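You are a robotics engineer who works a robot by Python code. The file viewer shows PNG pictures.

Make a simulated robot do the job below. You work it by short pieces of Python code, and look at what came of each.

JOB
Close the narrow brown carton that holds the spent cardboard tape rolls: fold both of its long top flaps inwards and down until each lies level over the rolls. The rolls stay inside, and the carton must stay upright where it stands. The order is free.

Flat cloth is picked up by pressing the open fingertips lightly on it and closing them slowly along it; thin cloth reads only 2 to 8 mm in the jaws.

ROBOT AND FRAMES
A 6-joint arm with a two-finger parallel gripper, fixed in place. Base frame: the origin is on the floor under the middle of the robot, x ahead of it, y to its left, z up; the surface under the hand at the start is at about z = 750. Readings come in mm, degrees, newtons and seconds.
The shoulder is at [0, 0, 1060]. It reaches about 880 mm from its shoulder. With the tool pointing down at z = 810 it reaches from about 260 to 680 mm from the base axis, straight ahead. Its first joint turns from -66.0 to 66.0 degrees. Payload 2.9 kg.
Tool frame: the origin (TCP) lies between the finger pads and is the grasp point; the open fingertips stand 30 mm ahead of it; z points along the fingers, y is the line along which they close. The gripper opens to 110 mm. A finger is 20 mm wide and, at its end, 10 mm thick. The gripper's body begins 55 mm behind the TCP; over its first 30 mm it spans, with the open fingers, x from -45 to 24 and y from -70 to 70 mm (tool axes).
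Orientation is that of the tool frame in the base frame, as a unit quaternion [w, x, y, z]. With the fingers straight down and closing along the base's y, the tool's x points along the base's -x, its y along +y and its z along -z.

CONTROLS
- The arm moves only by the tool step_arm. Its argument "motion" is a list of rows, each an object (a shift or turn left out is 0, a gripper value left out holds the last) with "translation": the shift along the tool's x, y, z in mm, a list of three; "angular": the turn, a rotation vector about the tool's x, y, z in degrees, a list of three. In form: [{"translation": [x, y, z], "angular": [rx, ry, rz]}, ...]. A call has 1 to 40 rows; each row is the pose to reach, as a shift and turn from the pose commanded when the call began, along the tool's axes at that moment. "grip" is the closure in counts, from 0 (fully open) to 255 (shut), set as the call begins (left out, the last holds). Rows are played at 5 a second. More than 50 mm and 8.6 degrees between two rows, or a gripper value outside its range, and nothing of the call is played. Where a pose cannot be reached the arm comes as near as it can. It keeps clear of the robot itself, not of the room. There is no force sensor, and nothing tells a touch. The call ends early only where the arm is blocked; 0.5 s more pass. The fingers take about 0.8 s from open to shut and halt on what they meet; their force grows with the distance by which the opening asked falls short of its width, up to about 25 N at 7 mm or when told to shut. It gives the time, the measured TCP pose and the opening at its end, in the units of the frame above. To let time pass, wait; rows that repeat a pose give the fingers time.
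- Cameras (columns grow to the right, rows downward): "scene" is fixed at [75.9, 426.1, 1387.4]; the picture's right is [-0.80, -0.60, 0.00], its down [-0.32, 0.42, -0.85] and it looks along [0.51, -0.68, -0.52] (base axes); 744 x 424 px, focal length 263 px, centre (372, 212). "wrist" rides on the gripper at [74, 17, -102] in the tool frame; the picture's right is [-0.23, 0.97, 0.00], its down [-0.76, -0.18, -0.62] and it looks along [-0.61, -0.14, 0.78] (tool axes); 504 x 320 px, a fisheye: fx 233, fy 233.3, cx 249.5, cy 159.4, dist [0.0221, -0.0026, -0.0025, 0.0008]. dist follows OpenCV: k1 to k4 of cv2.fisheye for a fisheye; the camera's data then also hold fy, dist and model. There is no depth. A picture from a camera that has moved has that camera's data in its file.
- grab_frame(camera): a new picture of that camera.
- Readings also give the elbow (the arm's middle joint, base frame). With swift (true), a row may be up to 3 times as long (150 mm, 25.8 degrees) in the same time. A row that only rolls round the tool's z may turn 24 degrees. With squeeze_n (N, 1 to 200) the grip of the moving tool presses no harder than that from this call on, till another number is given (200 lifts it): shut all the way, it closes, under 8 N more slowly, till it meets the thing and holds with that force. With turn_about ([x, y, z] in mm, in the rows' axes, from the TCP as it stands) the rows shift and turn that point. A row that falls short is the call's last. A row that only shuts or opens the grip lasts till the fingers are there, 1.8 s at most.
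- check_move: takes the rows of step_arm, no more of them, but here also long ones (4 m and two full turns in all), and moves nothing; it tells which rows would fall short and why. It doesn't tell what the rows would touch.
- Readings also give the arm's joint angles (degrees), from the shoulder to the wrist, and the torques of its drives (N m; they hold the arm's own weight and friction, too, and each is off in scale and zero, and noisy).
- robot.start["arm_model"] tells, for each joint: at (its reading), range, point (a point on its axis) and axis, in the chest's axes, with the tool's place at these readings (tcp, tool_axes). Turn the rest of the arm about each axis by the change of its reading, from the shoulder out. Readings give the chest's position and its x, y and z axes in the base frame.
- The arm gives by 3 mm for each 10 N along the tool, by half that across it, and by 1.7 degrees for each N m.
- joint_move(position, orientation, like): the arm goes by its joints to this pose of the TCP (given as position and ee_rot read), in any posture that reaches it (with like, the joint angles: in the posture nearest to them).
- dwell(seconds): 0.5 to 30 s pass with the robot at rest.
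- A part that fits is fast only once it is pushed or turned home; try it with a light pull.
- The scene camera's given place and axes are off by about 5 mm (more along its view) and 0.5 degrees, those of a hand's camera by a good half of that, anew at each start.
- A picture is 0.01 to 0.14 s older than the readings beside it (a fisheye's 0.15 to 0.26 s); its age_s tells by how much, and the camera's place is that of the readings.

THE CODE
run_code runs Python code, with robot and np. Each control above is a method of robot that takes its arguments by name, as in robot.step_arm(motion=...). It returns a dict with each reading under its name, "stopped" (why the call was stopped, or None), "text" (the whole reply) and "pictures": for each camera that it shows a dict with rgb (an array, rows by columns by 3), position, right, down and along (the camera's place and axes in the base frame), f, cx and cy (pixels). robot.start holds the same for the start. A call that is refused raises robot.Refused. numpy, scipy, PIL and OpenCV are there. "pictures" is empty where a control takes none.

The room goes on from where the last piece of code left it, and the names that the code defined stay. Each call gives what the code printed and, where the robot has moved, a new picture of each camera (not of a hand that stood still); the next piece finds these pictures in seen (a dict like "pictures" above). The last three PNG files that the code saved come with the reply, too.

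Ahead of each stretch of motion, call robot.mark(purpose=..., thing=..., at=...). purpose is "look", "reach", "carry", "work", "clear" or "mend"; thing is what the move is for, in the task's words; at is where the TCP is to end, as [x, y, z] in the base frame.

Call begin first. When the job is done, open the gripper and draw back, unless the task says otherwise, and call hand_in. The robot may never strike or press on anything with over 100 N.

Request:
begin()

```text
The code runs in /workdir/runs/start0.
clock: 0.0
position: [435.7, -160.8, 1176.6]
ee_rot: [-0.001, -0.001, 1.0, 0.0]
gripper_width: 110.0
joint angles: [20.3, 19.7, 0.0, 79.0, 0.0, 81.3, -20.3]
joint torques: [0.84, -8.2, -0.31, -4.49, 0.24, 0.17, -0.09]
elbow: [143.3, -51.9, 1396.5]
chest position: [0.4, -0.5, 1060.4]
chest axes: [[1.0, 0.0004, 0.0], [-0.0004, 1.0, 0.0], [0.0, 0.0, 1.0]]
at 0 s; pictures: scene, wrist
```

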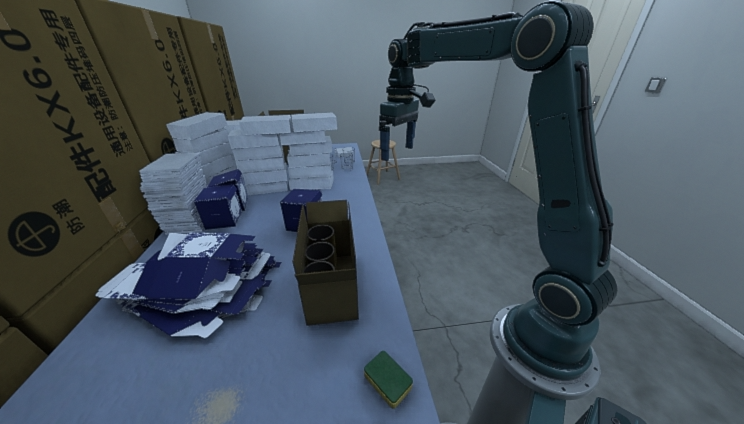

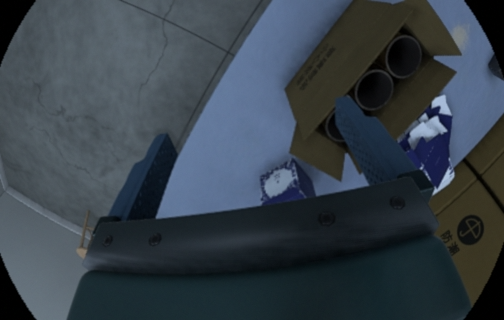

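```python
from PIL import Image
import cv2
st=robot.start
print(st.keys())
for k,v in st.items():
    if k!='pictures': print(k,v)
for c,p in st['pictures'].items():
    print(c,{k:v for k,v in p.items() if k!='rgb'})
S0=st['pictures']['scene'];W0=st['pictures']['wrist']
def up(p,box,s,name,gamma=0.7):
    im=p['rgb'][box[1]:box[3],box[0]:box[2]]
    im=(255*(im/255.)**gamma).astype(np.uint8)
    im=cv2.resize(im,None,fx=s,fy=s,interpolation=cv2.INTER_CUBIC)
    Image.fromarray(im).save(name)
up(S0,(270,180,390,340),7,'s.png',0.6)
up(W0,(260,0,480,200),5,'w.png',0.6)
```

```text
dict_keys(['stopped', 'text', 'clock', 'position', 'ee_rot', 'gripper_width', 'joint angles', 'joint torques', 'elbow', 'chest position', 'chest axes', 'pictures', 'arm_model'])
stopped None
text clock: 0.0
position: [435.7, -160.8, 1176.6]
ee_rot: [-0.001, -0.001, 1.0, 0.0]
gripper_width: 110.0
joint angles: [20.3, 19.7, 0.0, 79.0, 0.0, 81.3, -20.3]
joint torques: [0.84, -8.2, -0.31, -4.49, 0.24, 0.17, -0.09]
elbow: [143.3, -51.9, 1396.5]
chest position: [0.4, -0.5, 1060.4]
chest axes: [[1.0, 0.0004, 0.0], [-0.0004, 1.0, 0.0], [0.0, 0.0, 1.0]]
clock 0.0
position [435.7, -160.8, 1176.6]
ee_rot [-0.001, -0.001, 1.0, 0.0]
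gripper_width 110.0
joint angles [20.3, 19.7, 0.0, 79.0, 0.0, 81.3, -20.3]
joint torques [0.84, -8.2, -0.31, -4.49, 0.24, 0.17, -0.09]
elbow [143.3, -51.9, 1396.5]
chest position [0.4, -0.5, 1060.4]
chest axes [[1.0, 0.0004, 0.0], [-0.0004, 1.0, 0.0], [0.0, 0.0, 1.0]]
arm_model {'at': [20.3, 19.66, 0.0, 79.02, 0.01, 81.34, -20.34], 'range': [[-64.0, 64.0], [-84.0, 118.0], [0.0, 0.0], [2.0, 147.0], [-84.0, 84.0], [-115.0, 115.0], [-172.0, 172.0]], 'point': [[0.0, 0.0, -119.0], [0.0, 0.0, 0.0], [34.8, -12.9, 103.7], [141.5, -52.4, 336.0], [379.5, -140.4, 326.7], [435.7, -161.2, 317.6], [435.6, -161.2, 251.6]], 'axis': [[0.0, 0.0, -1.0], [0.3469, 0.9379, 0.0], [0.0, 0.0, 0.0], [0.3469, 0.9379, 0.0], [-0.1415, 0.0523, -0.9886], [0.3472, 0.9378, 0.0], [-0.0003, 0.0001, -1.0]], 'slides': [False, False, False, False, False, False, False], 'tcp': [435.6, -161.2, 116.6], 'tool_axes': [[-1.0, -0.0005, 0.0003], [-0.0005, 1.0, 0.0001], [-0.0003, 0.0001, -1.0]]}
scene {'position': array([  75.9,  426.1, 1387.4]), 'right': array([-0.7969, -0.6041,  0.    ]), 'down': array([-0.3161,  0.417 , -0.8522]), 'along': array([ 0.5148, -0.6791, -0.5233]), 'f': 262.7, 'cx': 372.0, 'cy': 212.0, 'age_s': 0.083}
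wrist {'position': array([ 362.6, -142.2, 1279.4]), 'right': array([ 2.273e-01,  9.738e-01, -5.000e-04]), 'down': array([ 0.7618, -0.1774,  0.6231]), 'along': array([ 0.6068, -0.142 , -0.7822]), 'f': 233.0, 'cx': 249.5, 'cy': 159.4, 'fy': 233.3, 'dist': array([ 0.0221, -0.0026, -0.0025,  0.0008]), 'model': 'fisheye', 'age_s': 0.221}
at 0 s; pictures: s.png, w.png
```

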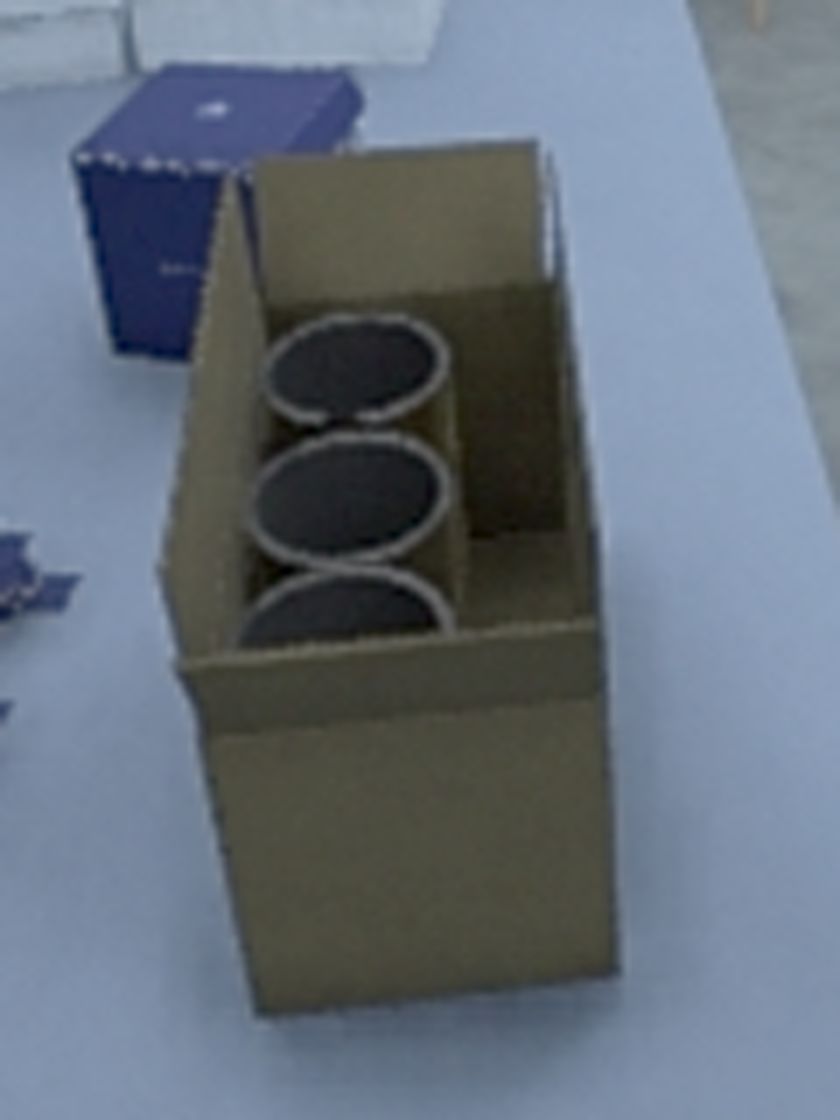

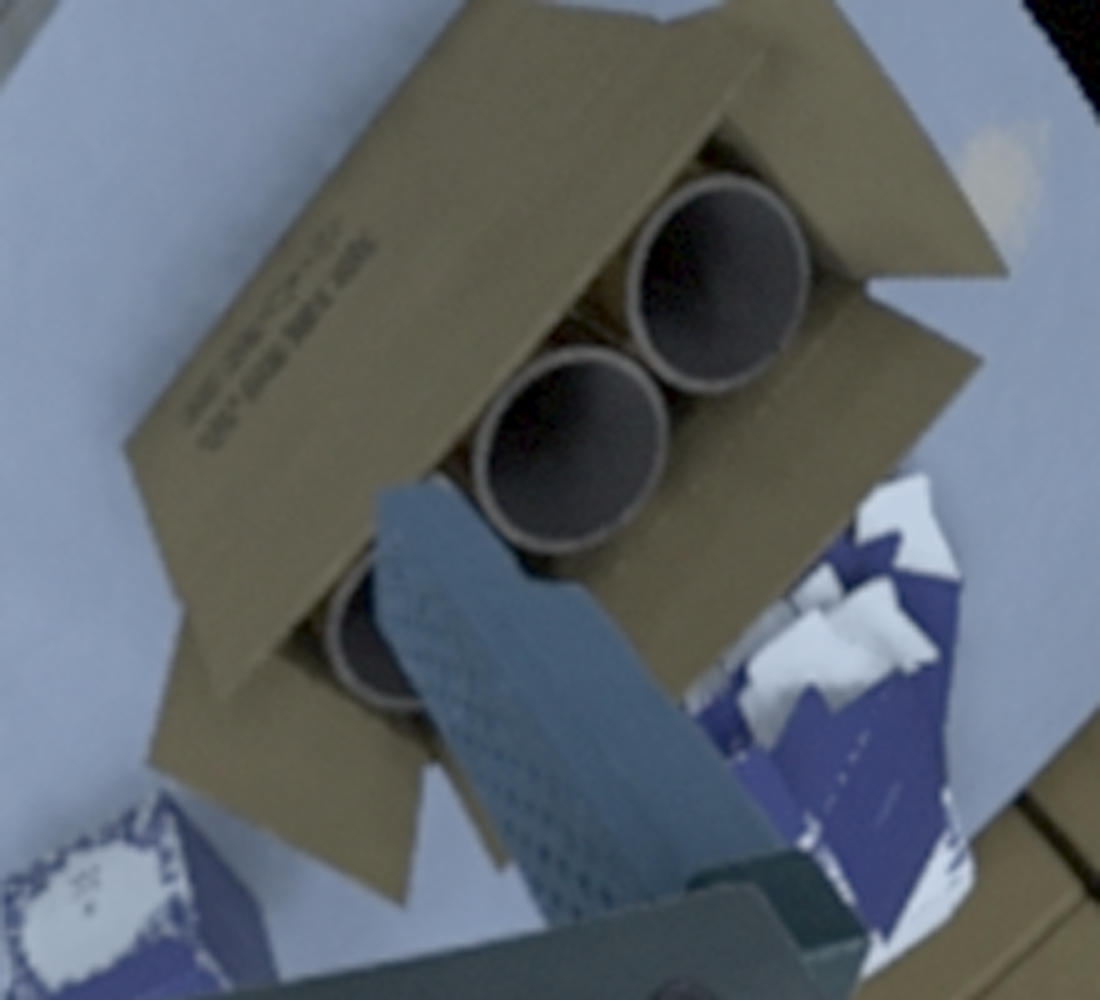

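```python
def ray(p,u,v):
    if p.get('model')=='fisheye':
        K=np.array([[p['f'],0,p['cx']],[0,p['fy'],p['cy']],[0,0,1]])
        x,y=(u-p['cx'])/p['f'],(v-p['cy'])/p['fy']
        td=np.hypot(x,y);t=td;k=p['dist']
        for i in range(20):
            t=td/(1+k[0]*t**2+k[1]*t**4+k[2]*t**6+k[3]*t**8)
        d=np.array([np.sin(t)*x/td,np.sin(t)*y/td,np.cos(t)])
    else:
        d=np.array([(u-p['cx'])/p['f'],(v-p['cy'])/p['f'],1])
    d=d[0]*np.array(p['right'])+d[1]*np.array(p['down'])+d[2]*np.array(p['along'])
    return np.array(p['position'],float),d/np.linalg.norm(d)
def proj(p,X):
    d=np.array(X,float)-p['position']
    x,y,z=d@p['right'],d@p['down'],d@p['along']
    if p.get('model')=='fisheye':
        r=np.hypot(x,y);t=np.arctan2(r,z);k=p['dist']
        td=t*(1+k[0]*t**2+k[1]*t**4+k[2]*t**6+k[3]*t**8)
        return np.array([p['cx']+p['f']*td*x/r,p['cy']+p['fy']*td*y/r])
    return np.array([p['cx']+p['f']*x/z,p['cy']+p['f']*y/z])
def tri(rs):
    A=np.zeros((3,3));b=np.zeros(3)
    for o,d in rs:
        M=np.eye(3)-np.outer(d,d);A+=M;b+=M@o
    X=np.linalg.solve(A,b)
    return X,[round(float(np.linalg.norm(np.cross(X-o,d))),1) for o,d in rs]
def onz(r,z):
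    o,d=r;return o+d*(z-o[2])/d[2]
sz=lambda u,v:(270+(u+.5)/7-.5,180+(v+.5)/7-.5)
wz=lambda u,v:(260+(u+.5)/5-.5,(v+.5)/5-.5)
pts={'hinge near R':((603,695),(665,22)),'hinge far R':((558,282),(185,605)),'hinge far L':((268,305),(430,762)),'hinge near L':((207,737),(866,288)),
'Rflap far':((549,155),(222,697)),'Rflap near':((597,530),(768,45)),'Lflap far':((232,175),(503,872)),'Lflap near':((163,568),(985,360)),
'farshort L':((255,157),(405,905)),'farshort R':((537,141),(150,765)),'nearshort L':((178,663),(1008,273)),
'roll mid':((350,497),(572,450))}
for k,(a,b) in pts.items():
    X,e=tri([ray(S0,*sz(*a)),ray(W0,*wz(*b))]);print(k,X.round(1),e)
for a in [(257,1017),(620,972)]: print(onz(ray(S0,*sz(*a)),750))
print(onz(ray(W0,*wz(125,447)),750))
```

```text
hinge near R [388.2  83.6 913.5] [2.5, 2.5]
hinge far R [ 576.3 -106.2  912.5] [2.6, 2.6]
hinge far L [670.7 -11.4 912.1] [2.3, 2.3]
hinge near L [486.2 177.7 910.6] [2.8, 2.8]
Rflap far [ 573.3 -104.5  981.4] [0.2, 0.2]
Rflap near [390.9  77.1 981.7] [0.3, 0.3]
Lflap far [671.3  -4.7 983.3] [0.8, 0.8]
Lflap near [490.2 176.7 982.6] [0.5, 0.5]
farshort L [696.4 -37.7 968. ] [0.4, 0.4]
farshort R [ 604.8 -129.8  967.4] [0.7, 0.7]
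nearshort L [463.1 194.9 971.5] [0.8, 0.8]
roll mid [547.9  52.1 899.8] [0.2, 0.2]
[490.37499934 176.10220691 750.        ]
[390.56047642  75.09806436 750.        ]
[ 581.41827862 -106.6466665   750.        ]
at 0 s; pictures: none, as the robot has not moved
```

```python
from scipy.spatial.transform import Rotation as Rot, Slerp
def q2R(q): return Rot.from_quat([q[1],q[2],q[3],q[0]]).as_matrix()
C=np.array([531.,35.,0]);yaw=np.radians(-45)
U=np.array([np.cos(yaw),np.sin(yaw),0]);Wd=np.array([-np.sin(yaw),np.cos(yaw),0]);Z=np.array([0,0,1.])
def cp(u,w,z): return C+u*U+w*Wd+z*Z
def inv(X): d=np.array(X)-C; return np.array([d@U,d@Wd,d[2]]).round(1)
cmdP=np.array(st['position'],float);cmdR=q2R(st['ee_rot'])
Rw=np.column_stack([-Wd,-U,-Z]);print(np.linalg.det(Rw))
def rows(poses):
    return [{'translation':(cmdR.T@(P-cmdP)).round(2).tolist(),'angular':np.degrees(Rot.from_matrix(cmdR.T@R).as_rotvec()).round(3).tolist()} for P,R in poses]
def go(poses,**kw):
    global cmdP,cmdR
    r=robot.step_arm(motion=rows(poses),**kw)
    cmdP,cmdR=poses[-1][0].copy(),poses[-1][1].copy()
    print(r['text']);print('carton frame',inv(r['position']),'cmd',inv(cmdP))
    return r
def line(P1,R1,n,P0=None,R0=None):
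    P0=cmdP if P0 is None else P0;R0=cmdR if R0 is None else R0
    sl=Slerp([0,1],Rot.from_matrix([R0,R1]));out=[]
    for i in range(1,n+1):
        t=i/n;s=0.5*t+0.5*(3*t*t-2*t**3)
        out.append((P0+(P1-P0)*s,sl(s).as_matrix()))
    return out
def model(aR=0,aL=0,L=132,H=912,Wh=69,F=70):
    segs=[]
    for z in (750,H):
        c=[cp(-L,-Wh,z),cp(L,-Wh,z),cp(L,Wh,z),cp(-L,Wh,z)]
        segs+=[(c[i],c[(i+1)%4]) for i in range(4)]
    for a in(-L,L):
        for b in(-Wh,Wh): segs.append((cp(a,b,750),cp(a,b,H)))
    for s,a in((-1,aR),(1,aL)):
        w=s*(Wh-F*np.sin(np.radians(a)));z=H+F*np.cos(np.radians(a))
        segs+=[(cp(-L,s*Wh,H),cp(-L,w,z)),(cp(-L,w,z),cp(L,w,z)),(cp(L,w,z),cp(L,s*Wh,H))]
    return segs
def over(p,box,s,name,segs,gamma=.6):
    im=p['rgb'][box[1]:box[3],box[0]:box[2]]
    im=(255*(im/255.)**gamma).astype(np.uint8)
    im=cv2.resize(im,None,fx=s,fy=s,interpolation=cv2.INTER_CUBIC)
    for a,b in segs:
        q=np.array([(proj(p,a+(b-a)*t)-box[:2]+.5)*s-.5 for t in np.linspace(0,1,15)])
        cv2.polylines(im,[q.round().astype(np.int32)],False,(255,60,60),1,cv2.LINE_AA)
    Image.fromarray(im).save(name)
over(S0,(270,180,390,340),7,'s.png',model());over(W0,(260,0,480,200),5,'w.png',model())
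up(S0,(360,50,450,175),8,'g.png',0.6)
print(inv(cmdP))
print(robot.check_move(motion=rows([(cp(0,-100,1005),Rw),(cp(0,-20,930),Rw),(cp(0,100,1030),Rw),(cp(0,20,930),Rw)]))['text'])
```

```text
1.0
[  71.1 -205.8 1176.6]
every row is in reach
at 0 s; pictures: scene, wrist, s.png, w.png, g.png
```

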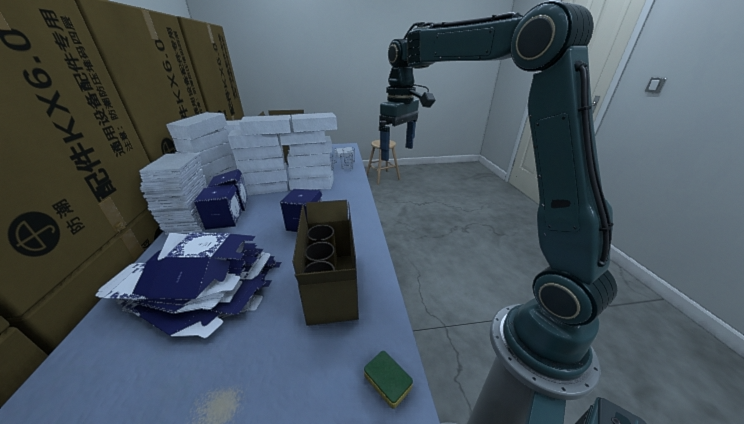

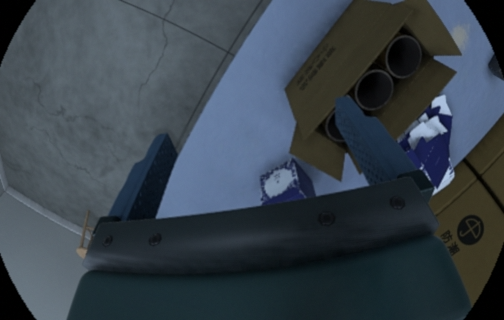

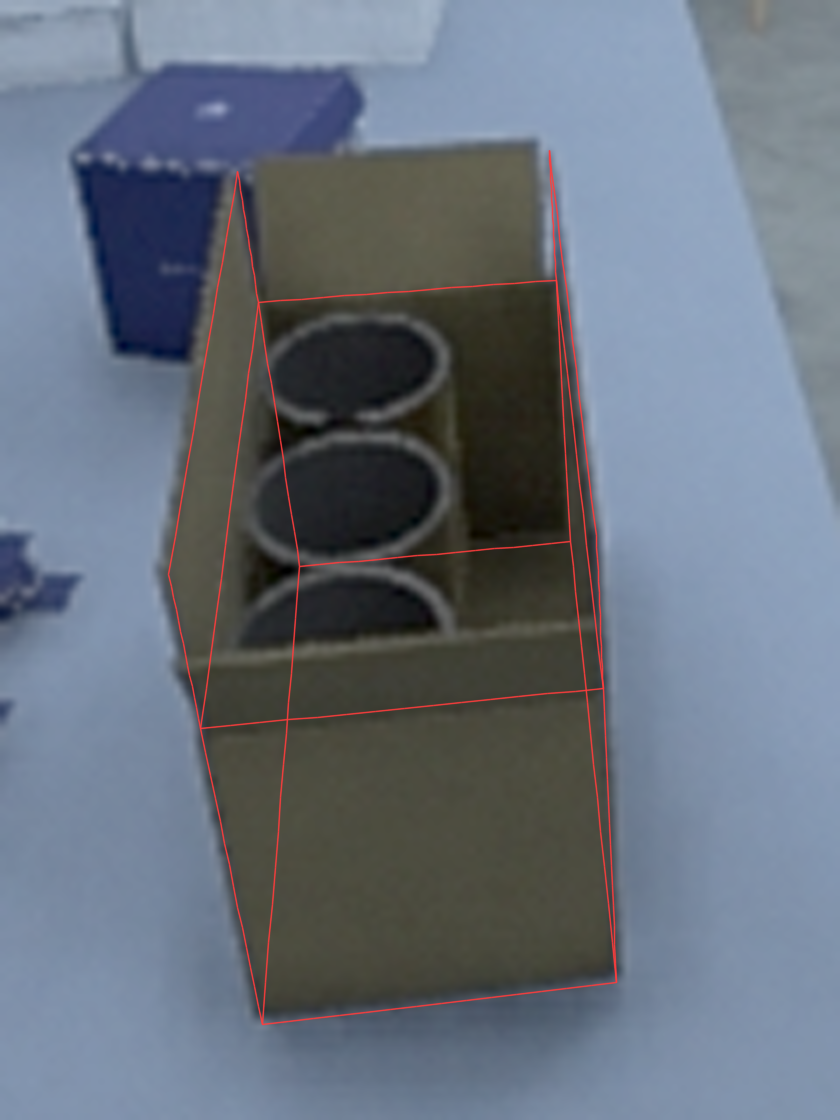

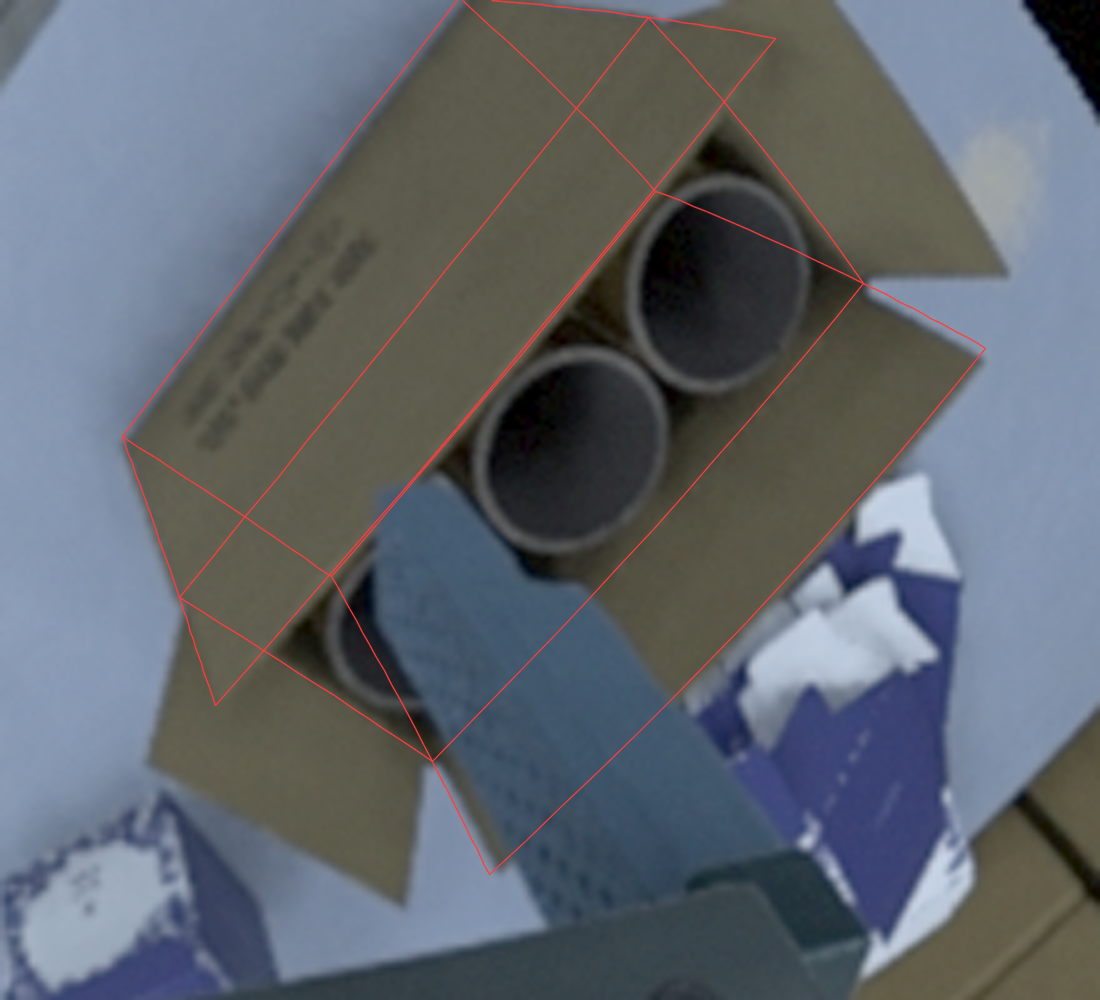

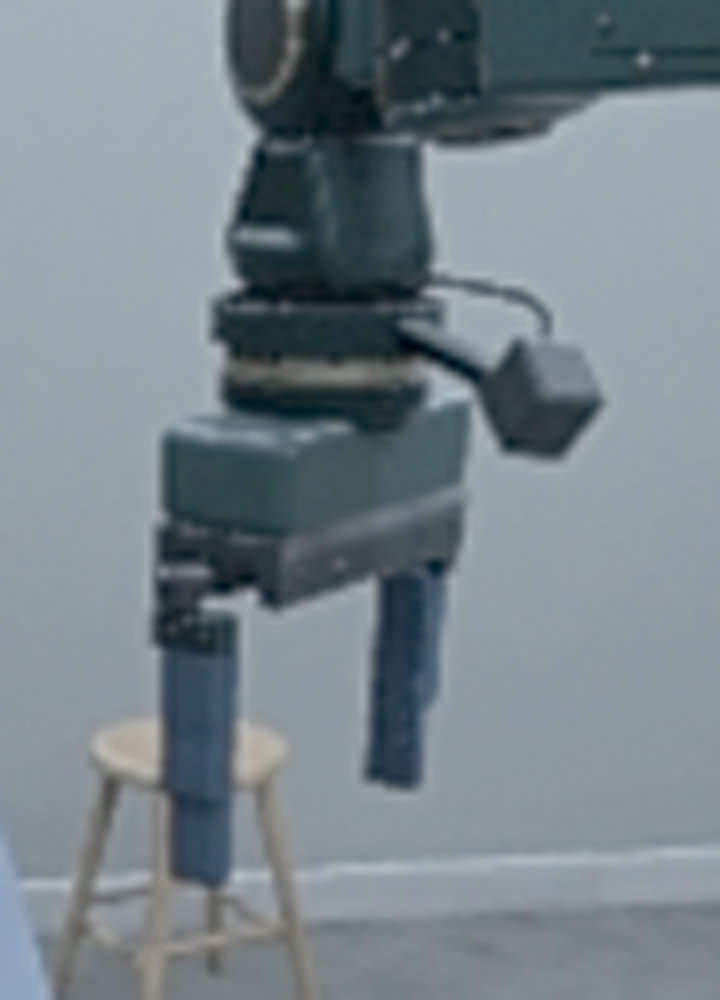

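```python
P=cp(0,-98,1002)
robot.mark(purpose='reach',thing='near long top flap of the carton',at=P.round().tolist())
r=go(line(P,Rw,9))
S1=r['pictures']['scene'];W1=r['pictures']['wrist']
over(S1,(270,130,420,340),5,'s.png',model());over(W1,(0,0,504,320),3,'w.png',model())
```

```text
clock: 2.2
position: [459.8, -34.0, 1002.9]
ee_rot: [0.003, -0.382, 0.924, -0.001]
gripper_width: 110.0
joint angles: [4.3, 27.6, 0.0, 100.2, -0.1, 51.9, -49.2]
joint torques: [1.43, -9.65, -0.35, -3.81, 0.13, 0.09, -0.08]
elbow: [195.4, -14.5, 1370.8]
joints allow a turn about the tool's z of: [220.0, -120.0]
chest position: [0.4, -0.5, 1060.4]
chest axes: [[1.0, 0.0, 0.0], [0.0, 1.0, 0.0], [0.0, 0.0, 1.0]]
carton frame [  -1.6  -99.1 1002.9] cmd [  -0.  -98. 1002.]
Traceback (most recent call last):
  File "code4", line 5, in <module>
    S1=r['pictures']['scene'];W1=r['pictures']['wrist']
       ~~~~~~~~~~~~~^^^^^^^^^
KeyError: 'scene'
at 2 s; pictures: scene, wrist
```

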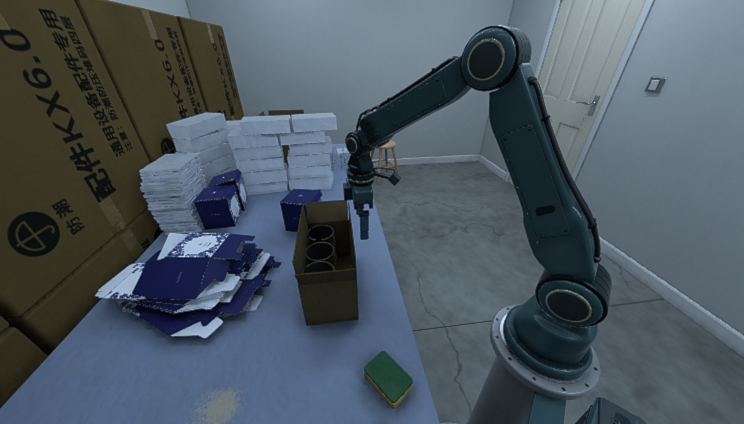

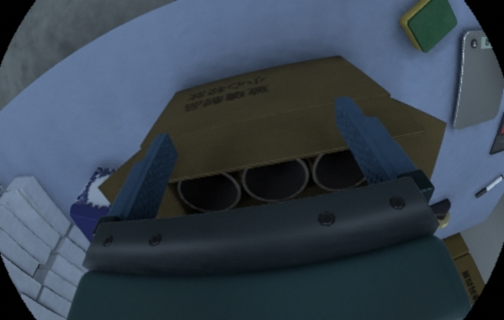

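```python
S1=seen['scene'];W1=seen['wrist']
def fingers(r):
    P=np.array(r['position']);R=q2R(r['ee_rot']);segs=[]
    for s in(-1,1):
        c=[P+R@np.array([x,s*y,30]) for x,y in((-10,55),(10,55),(10,65),(-10,65))]
        segs+=[(c[i],c[(i+1)%4]) for i in range(4)]
    return segs
over(S1,(270,170,400,340),6,'s.png',model()+fingers(r));over(W1,(60,30,470,240),4,'w.png',model()+fingers(r))
```

```text
at 2 s; pictures: s.png, w.png
```

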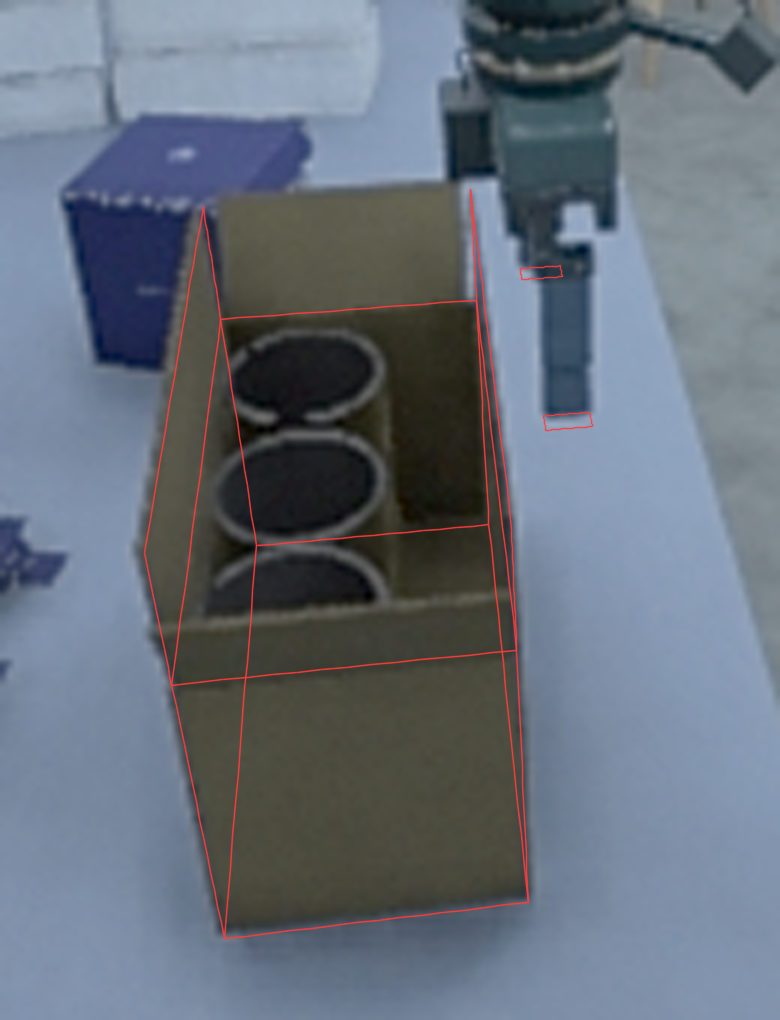

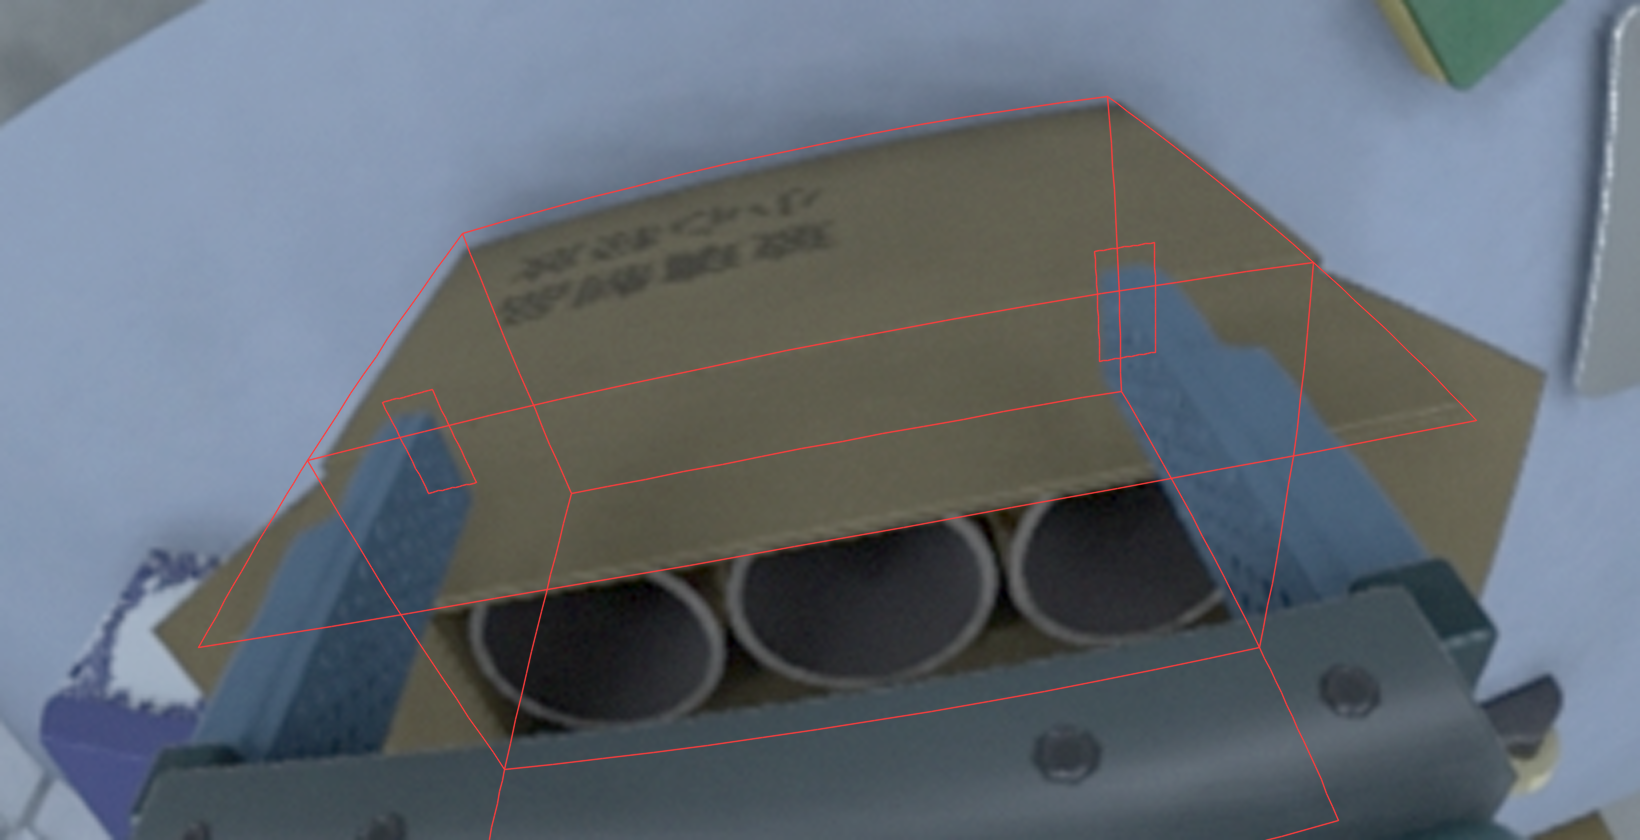

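```python
w1=lambda u,v:(60+(u+.5)/4-.5,30+(v+.5)/4-.5)
for k,a,b,c in [('hinge near R',(603,695),(665,22),(1321,262)),('hinge far R',(558,282),(185,605),(322,468)),('Rflap near',(597,530),(768,45),(1457,405))]:
    X,e=tri([ray(S0,*sz(*a)),ray(W0,*wz(*b)),ray(W1,*w1(*c))]);print(k,inv(X),e)
H=911.
def arc(s,th,rad):
    # TCP pose with the leading fingertip edge at angle th (from upright, inwards) and radius rad about the crease; s=-1 near flap, +1 far flap
    t=np.radians(th);wc=s*(69-rad*np.sin(t));zc=H+rad*np.cos(t)
    return cp(0,wc+s*9,zc+29)
path=[(cp(0,-90,1001),Rw),(cp(0,-83,1000.5),Rw)]+[(arc(-1,t,60-0.15*t),Rw) for t in (0,5,10,16,22,28,34,40)]
robot.mark(purpose='work',thing='near long top flap of the carton',at=path[-1][0].round().tolist())
r=go(path)
def look(aR=0,aL=0):
    s=robot.grab_frame(camera='scene')['pictures']['scene'];w=robot.grab_frame(camera='wrist')['pictures']['wrist']
    over(s,(270,170,400,340),6,'s.png',model(aR,aL,H=H,F=69));over(w,(60,0,504,240),3,'w.png',model(aR,aL,H=H,F=69))
    return s,w
S2,W2=look(40,0)
```

```text
hinge near R [-134.9  -67.1  912.5] [1.8, 3.3, 1.6]
hinge far R [130.3 -67.2 912.9] [2.8, 3.0, 2.3]
Rflap near [-128.6  -69.9  980.6] [0.6, 1.4, 1.8]
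clock: 4.6
position: [499.5, 4.5, 981.3]
ee_rot: [0.002, -0.382, 0.924, 0.0]
gripper_width: 110.0
joint angles: [-0.4, 34.4, 0.0, 92.4, -0.2, 53.0, -44.3]
joint torques: [0.8, -9.94, -0.59, -3.99, 0.13, -0.05, -0.04]
elbow: [232.7, 3.7, 1347.2]
joints allow a turn about the tool's z of: [210.0, -120.0]
chest position: [0.4, -0.5, 1060.4]
chest axes: [[1.0, 0.0, 0.0], [0.0, 1.0, 0.0], [0.0, 0.0, 1.0]]
carton frame [-7.000e-01 -4.380e+01  9.813e+02] cmd [ -0.  -43.3 981.4]
at 5 s; pictures: scene, wrist, s.png, w.png
```

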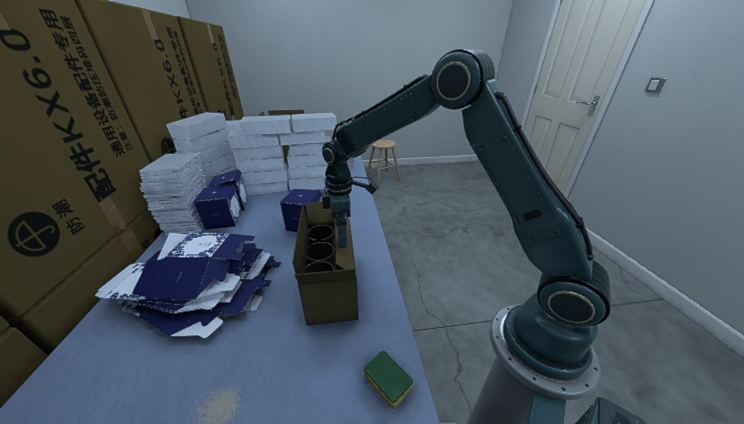

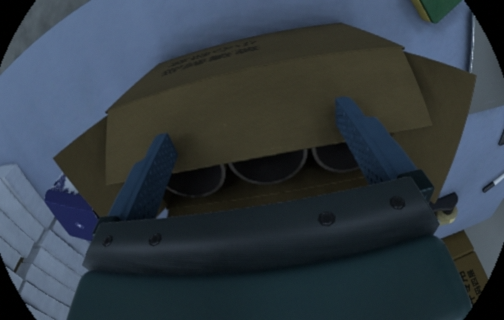

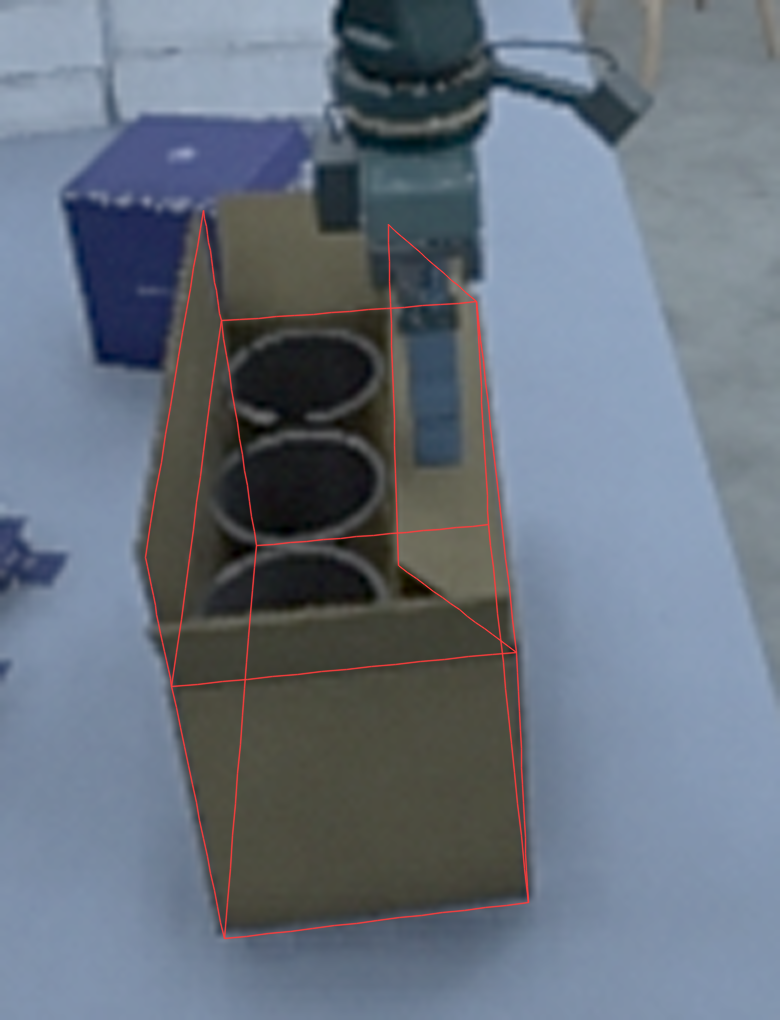

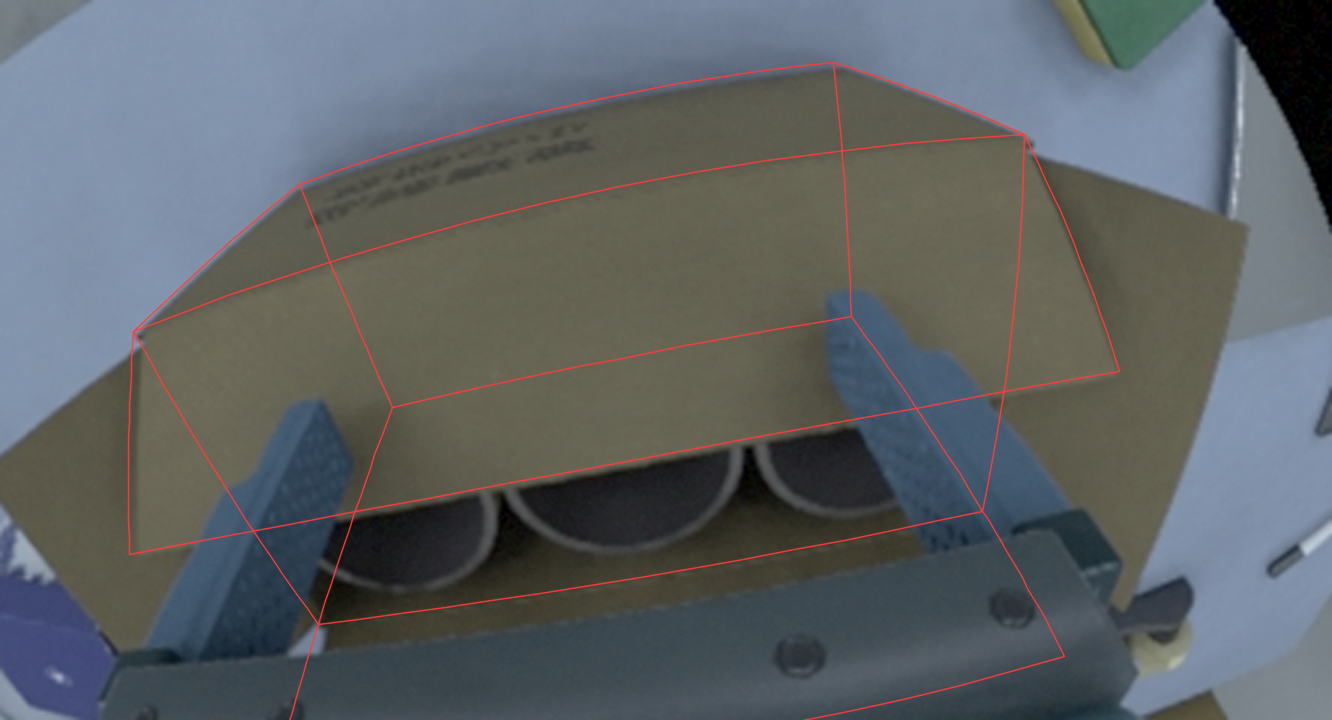

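```python
from scipy.optimize import least_squares
from scipy.ndimage import map_coordinates
def rim(p,c,rad,angs):
    g=p['rgb'].astype(float);g=g[...,2]  # blue channel: pale rim against brown/dark
    out=[]
    c0=proj(p,c)
    for a in angs:
        q=proj(p,c+rad*(np.cos(a)*U+np.sin(a)*Wd));d=(q-c0)/np.linalg.norm(q-c0)
        ts=np.linspace(-3,3,61);v=map_coordinates(g,[q[1]+ts*d[1],q[0]+ts*d[0]],order=3)
        i=np.argmax(v)
        if 3<i<57: out.append(q+ts[i]*d)
    return out
c=np.array([547.9,52.1,899.8]);print(inv(c))
for it in range(2):
    obs=[(S0,rim(S0,c,41,np.linspace(0,6.28,30))),(W0,rim(W0,c,41,np.linspace(0,6.28,30))),(W1,rim(W1,c,41,np.linspace(0,3.14,20))),(W2,rim(W2,c,41,np.linspace(0.2,2.9,20)))]
    def res(x,obs): return np.array([np.linalg.norm(onz(ray(p,*q),x[2])[:2]-x[:2])-x[3] for p,qs in obs for q in qs])
    f=least_squares(res,[*c,41],args=(obs,),loss='soft_l1');c=f.x[:3];print(inv(c),f.x[3],np.std(f.fun),[len(o[1]) for o in obs])
f=least_squares(res,[*c,41],args=(obs[1:],),loss='soft_l1');print(inv(f.x[:3]),f.x[3])
w2=lambda u,v:(60+(u+.5)/3-.5,(v+.5)/3-.5)
X,e=tri([ray(W0,*wz(665,22)),ray(W1,*w1(1321,262)),ray(W2,*w2(1033,143))]);print(inv(X),e)
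X,e=tri([ray(W0,*wz(185,605)),ray(W1,*w1(322,468)),ray(W2,*w2(140,335))]);print(inv(X),e)
```

```text
[-1.000e-01  2.400e+01  8.998e+02]
[-7.000e-01  2.460e+01  9.005e+02] 39.793647026296135 2.0939352865825915 [30, 25, 13, 20]
[-7.000e-01  2.470e+01  9.006e+02] 39.692575482478546 1.7415753989480902 [29, 24, 10, 20]
[-7.000e-01  2.750e+01  8.973e+02] 39.993071981813394
[-135.1  -66.   911.5] [2.7, 2.2, 0.5]
[133.6 -64.  907.6] [1.6, 1.6, 1.9]
at 5 s; pictures: none, as the robot has not moved
```

```python
path=[(arc(-1,t,rad),Rw) for t,rad in ((47,53.5),(55,53),(63,53),(71,54),(79,55),(86,56))]+[(cp(0,-22,940),Rw),(cp(0,-22,937.5),Rw)]
print([inv(p).tolist() for p,_ in path])
robot.mark(purpose='work',thing='near long top flap of the carton',at=path[-1][0].round().tolist())
r=go(path)
S3,W3=look(97,0)
```

```text
[[-0.0, -38.9, 976.5], [0.0, -34.6, 970.4], [0.0, -30.8, 964.1], [-0.0, -26.9, 957.6], [-0.0, -24.0, 950.5], [-0.0, -22.1, 943.9], [-0.0, -22.0, 940.0], [-0.0, -22.0, 937.5]]
clock: 6.5
position: [515.5, 19.3, 936.2]
ee_rot: [0.003, -0.381, 0.924, 0.001]
gripper_width: 110.0
joint angles: [-2.0, 40.2, 0.0, 90.7, -0.2, 48.7, -42.6]
joint torques: [1.13, -10.06, -0.43, -3.23, 0.31, 0.22, -0.09]
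elbow: [259.0, 9.3, 1320.9]
joints allow a turn about the tool's z of: [210.0, -130.0]
chest position: [0.4, -0.5, 1060.4]
chest axes: [[1.0, 0.0, 0.0], [0.0, 1.0, 0.0], [0.0, 0.0, 1.0]]
carton frame [ 1.000e-01 -2.210e+01  9.362e+02] cmd [ -0.  -22.  937.5]
at 6 s; pictures: scene, wrist, s.png, w.png
```

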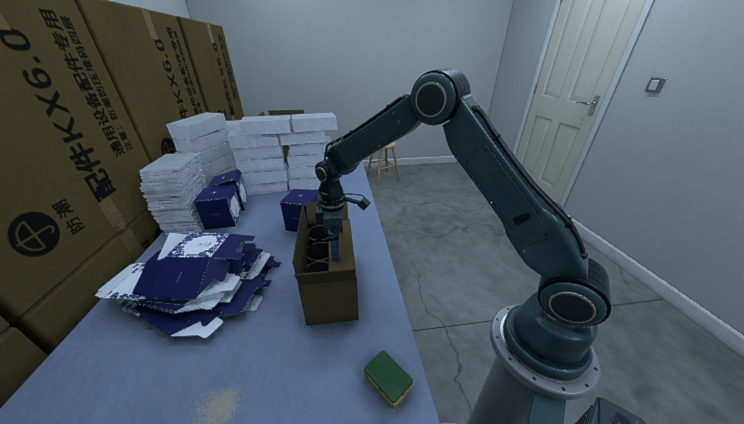

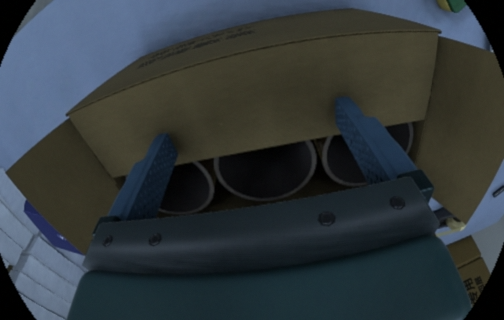

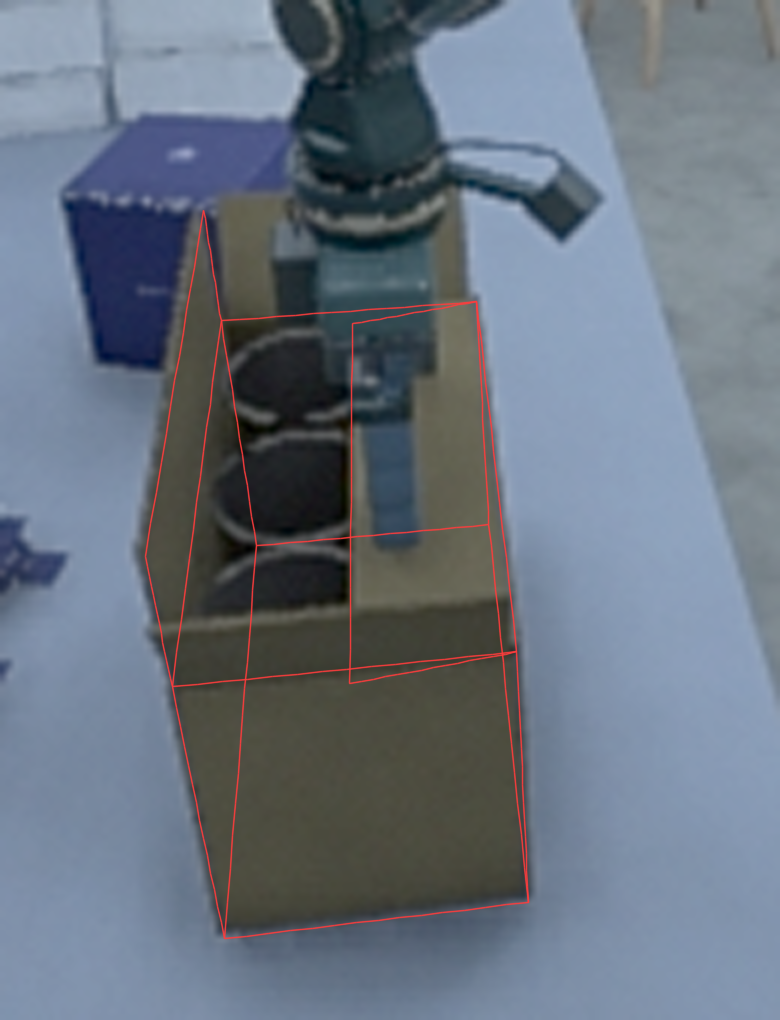

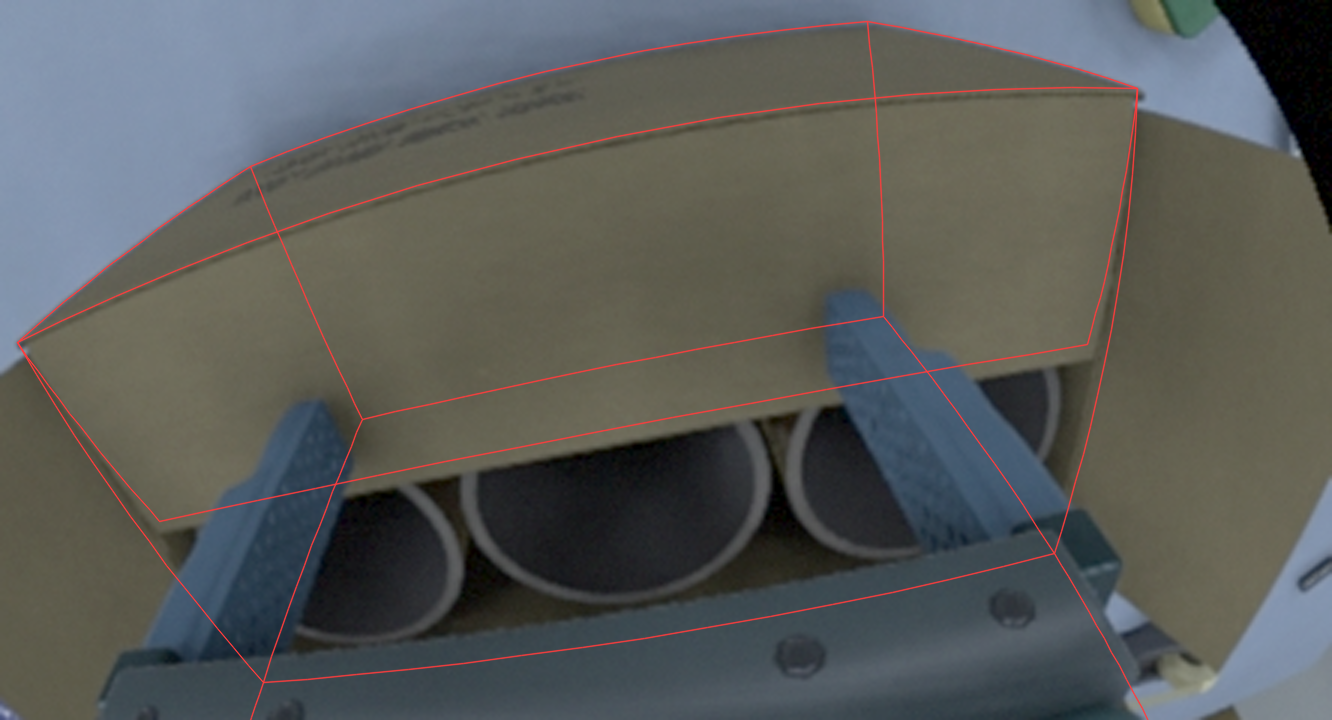

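```python
def crops(p,cs,name,h=20,s=10,gamma=.5):
    ims=[]
    for (u,v) in cs:
        u=int(round(u));v=int(round(v))
        pad=np.pad(p['rgb'],((h,h),(h,h),(0,0)),mode='edge')
        im=pad[v:v+2*h,u:u+2*h].astype(float)
        lo,hi=np.percentile(im,1),np.percentile(im,90)
        im=(255*np.clip((im-lo)/(hi-lo+1e-6)*0.85,0,1)).astype(np.uint8)
        im=cv2.resize(im,None,fx=s,fy=s,interpolation=cv2.INTER_CUBIC)
        cv2.putText(im,f'{u-h},{v-h}',(5,18),0,.6,(255,0,0),2)
        ims.append(im);print(u-h,v-h)
    Image.fromarray(np.hstack(ims)).save(name)
crops(W3,[w2(25,350),w2(160,531),w2(1095,358),w2(1137,100)],'c.png')
```

```text
48 96
93 157
405 99
419 13
at 6 s; pictures: c.png
```

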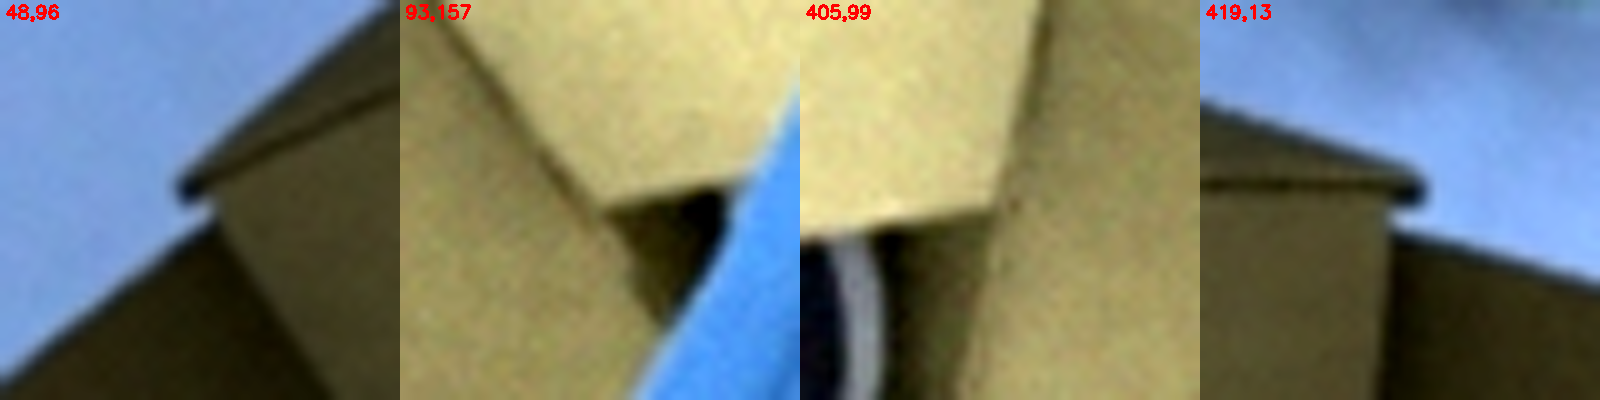

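```python
cz=lambda o,u,v:(o[0]+(u+.5)/10-.5,o[1]+(v+.5)/10-.5)
q3=[cz((48,96),205,190),cz((93,157),200,210),cz((405,99),195,203),cz((419,13),190,190)]
def flapfit(p,q,Lf=128.5,s=-1):
    def pts(x):
        u0,w0,z0,th,F,yw=x;t=np.radians(th)
        return [cp(u0+a*Lf,w0-s*f*np.sin(t)+a*yw,z0+f*np.cos(t)) for a,f in((1,0),(1,F),(-1,F),(-1,0))]
    f=least_squares(lambda x:np.concatenate([proj(p,X)-qq for X,qq in zip(pts(x),q)]),[0,s*69,911,90,69,0])
    print(f.x.round(1),f.fun.round(1),[inv(X).tolist() for X in pts(f.x)])
flapfit(W3,q3)
```

```text
[-8.000e-01 -6.770e+01  9.127e+02  9.280e+01  6.680e+01 -0.000e+00] [-0.1  0.1  0.1 -0.2  0.2  0.1 -0.1 -0. ] [[127.7, -67.7, 912.7], [127.7, -1.0, 909.4], [-129.3, -0.9, 909.4], [-129.3, -67.7, 912.7]]
at 6 s; pictures: none, as the robot has not moved
```

```python
P=cp(0,-14,985)
robot.mark(purpose='clear',thing='near long top flap of the carton',at=P.round().tolist())
r=go([(cp(0,-22,946),Rw),(cp(0,-21,962),Rw),(P,Rw)])
S4,W4=look(90,0)
```

```text
clock: 7.6
position: [521.3, 26.1, 985.3]
ee_rot: [0.003, -0.382, 0.924, 0.0]
gripper_width: 110.0
joint angles: [-2.7, 37.0, 0.0, 86.7, -0.1, 55.9, -42.1]
joint torques: [0.96, -10.27, -0.54, -3.75, 0.19, 0.08, -0.09]
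elbow: [244.7, 13.4, 1335.3]
joints allow a turn about the tool's z of: [210.0, -130.0]
chest position: [0.4, -0.5, 1060.4]
chest axes: [[1.0, 0.0, 0.0], [0.0, 1.0, 0.0], [0.0, 0.0, 1.0]]
carton frame [-6.000e-01 -1.320e+01  9.853e+02] cmd [  0. -14. 985.]
at 8 s; pictures: scene, wrist, s.png, w.png
```

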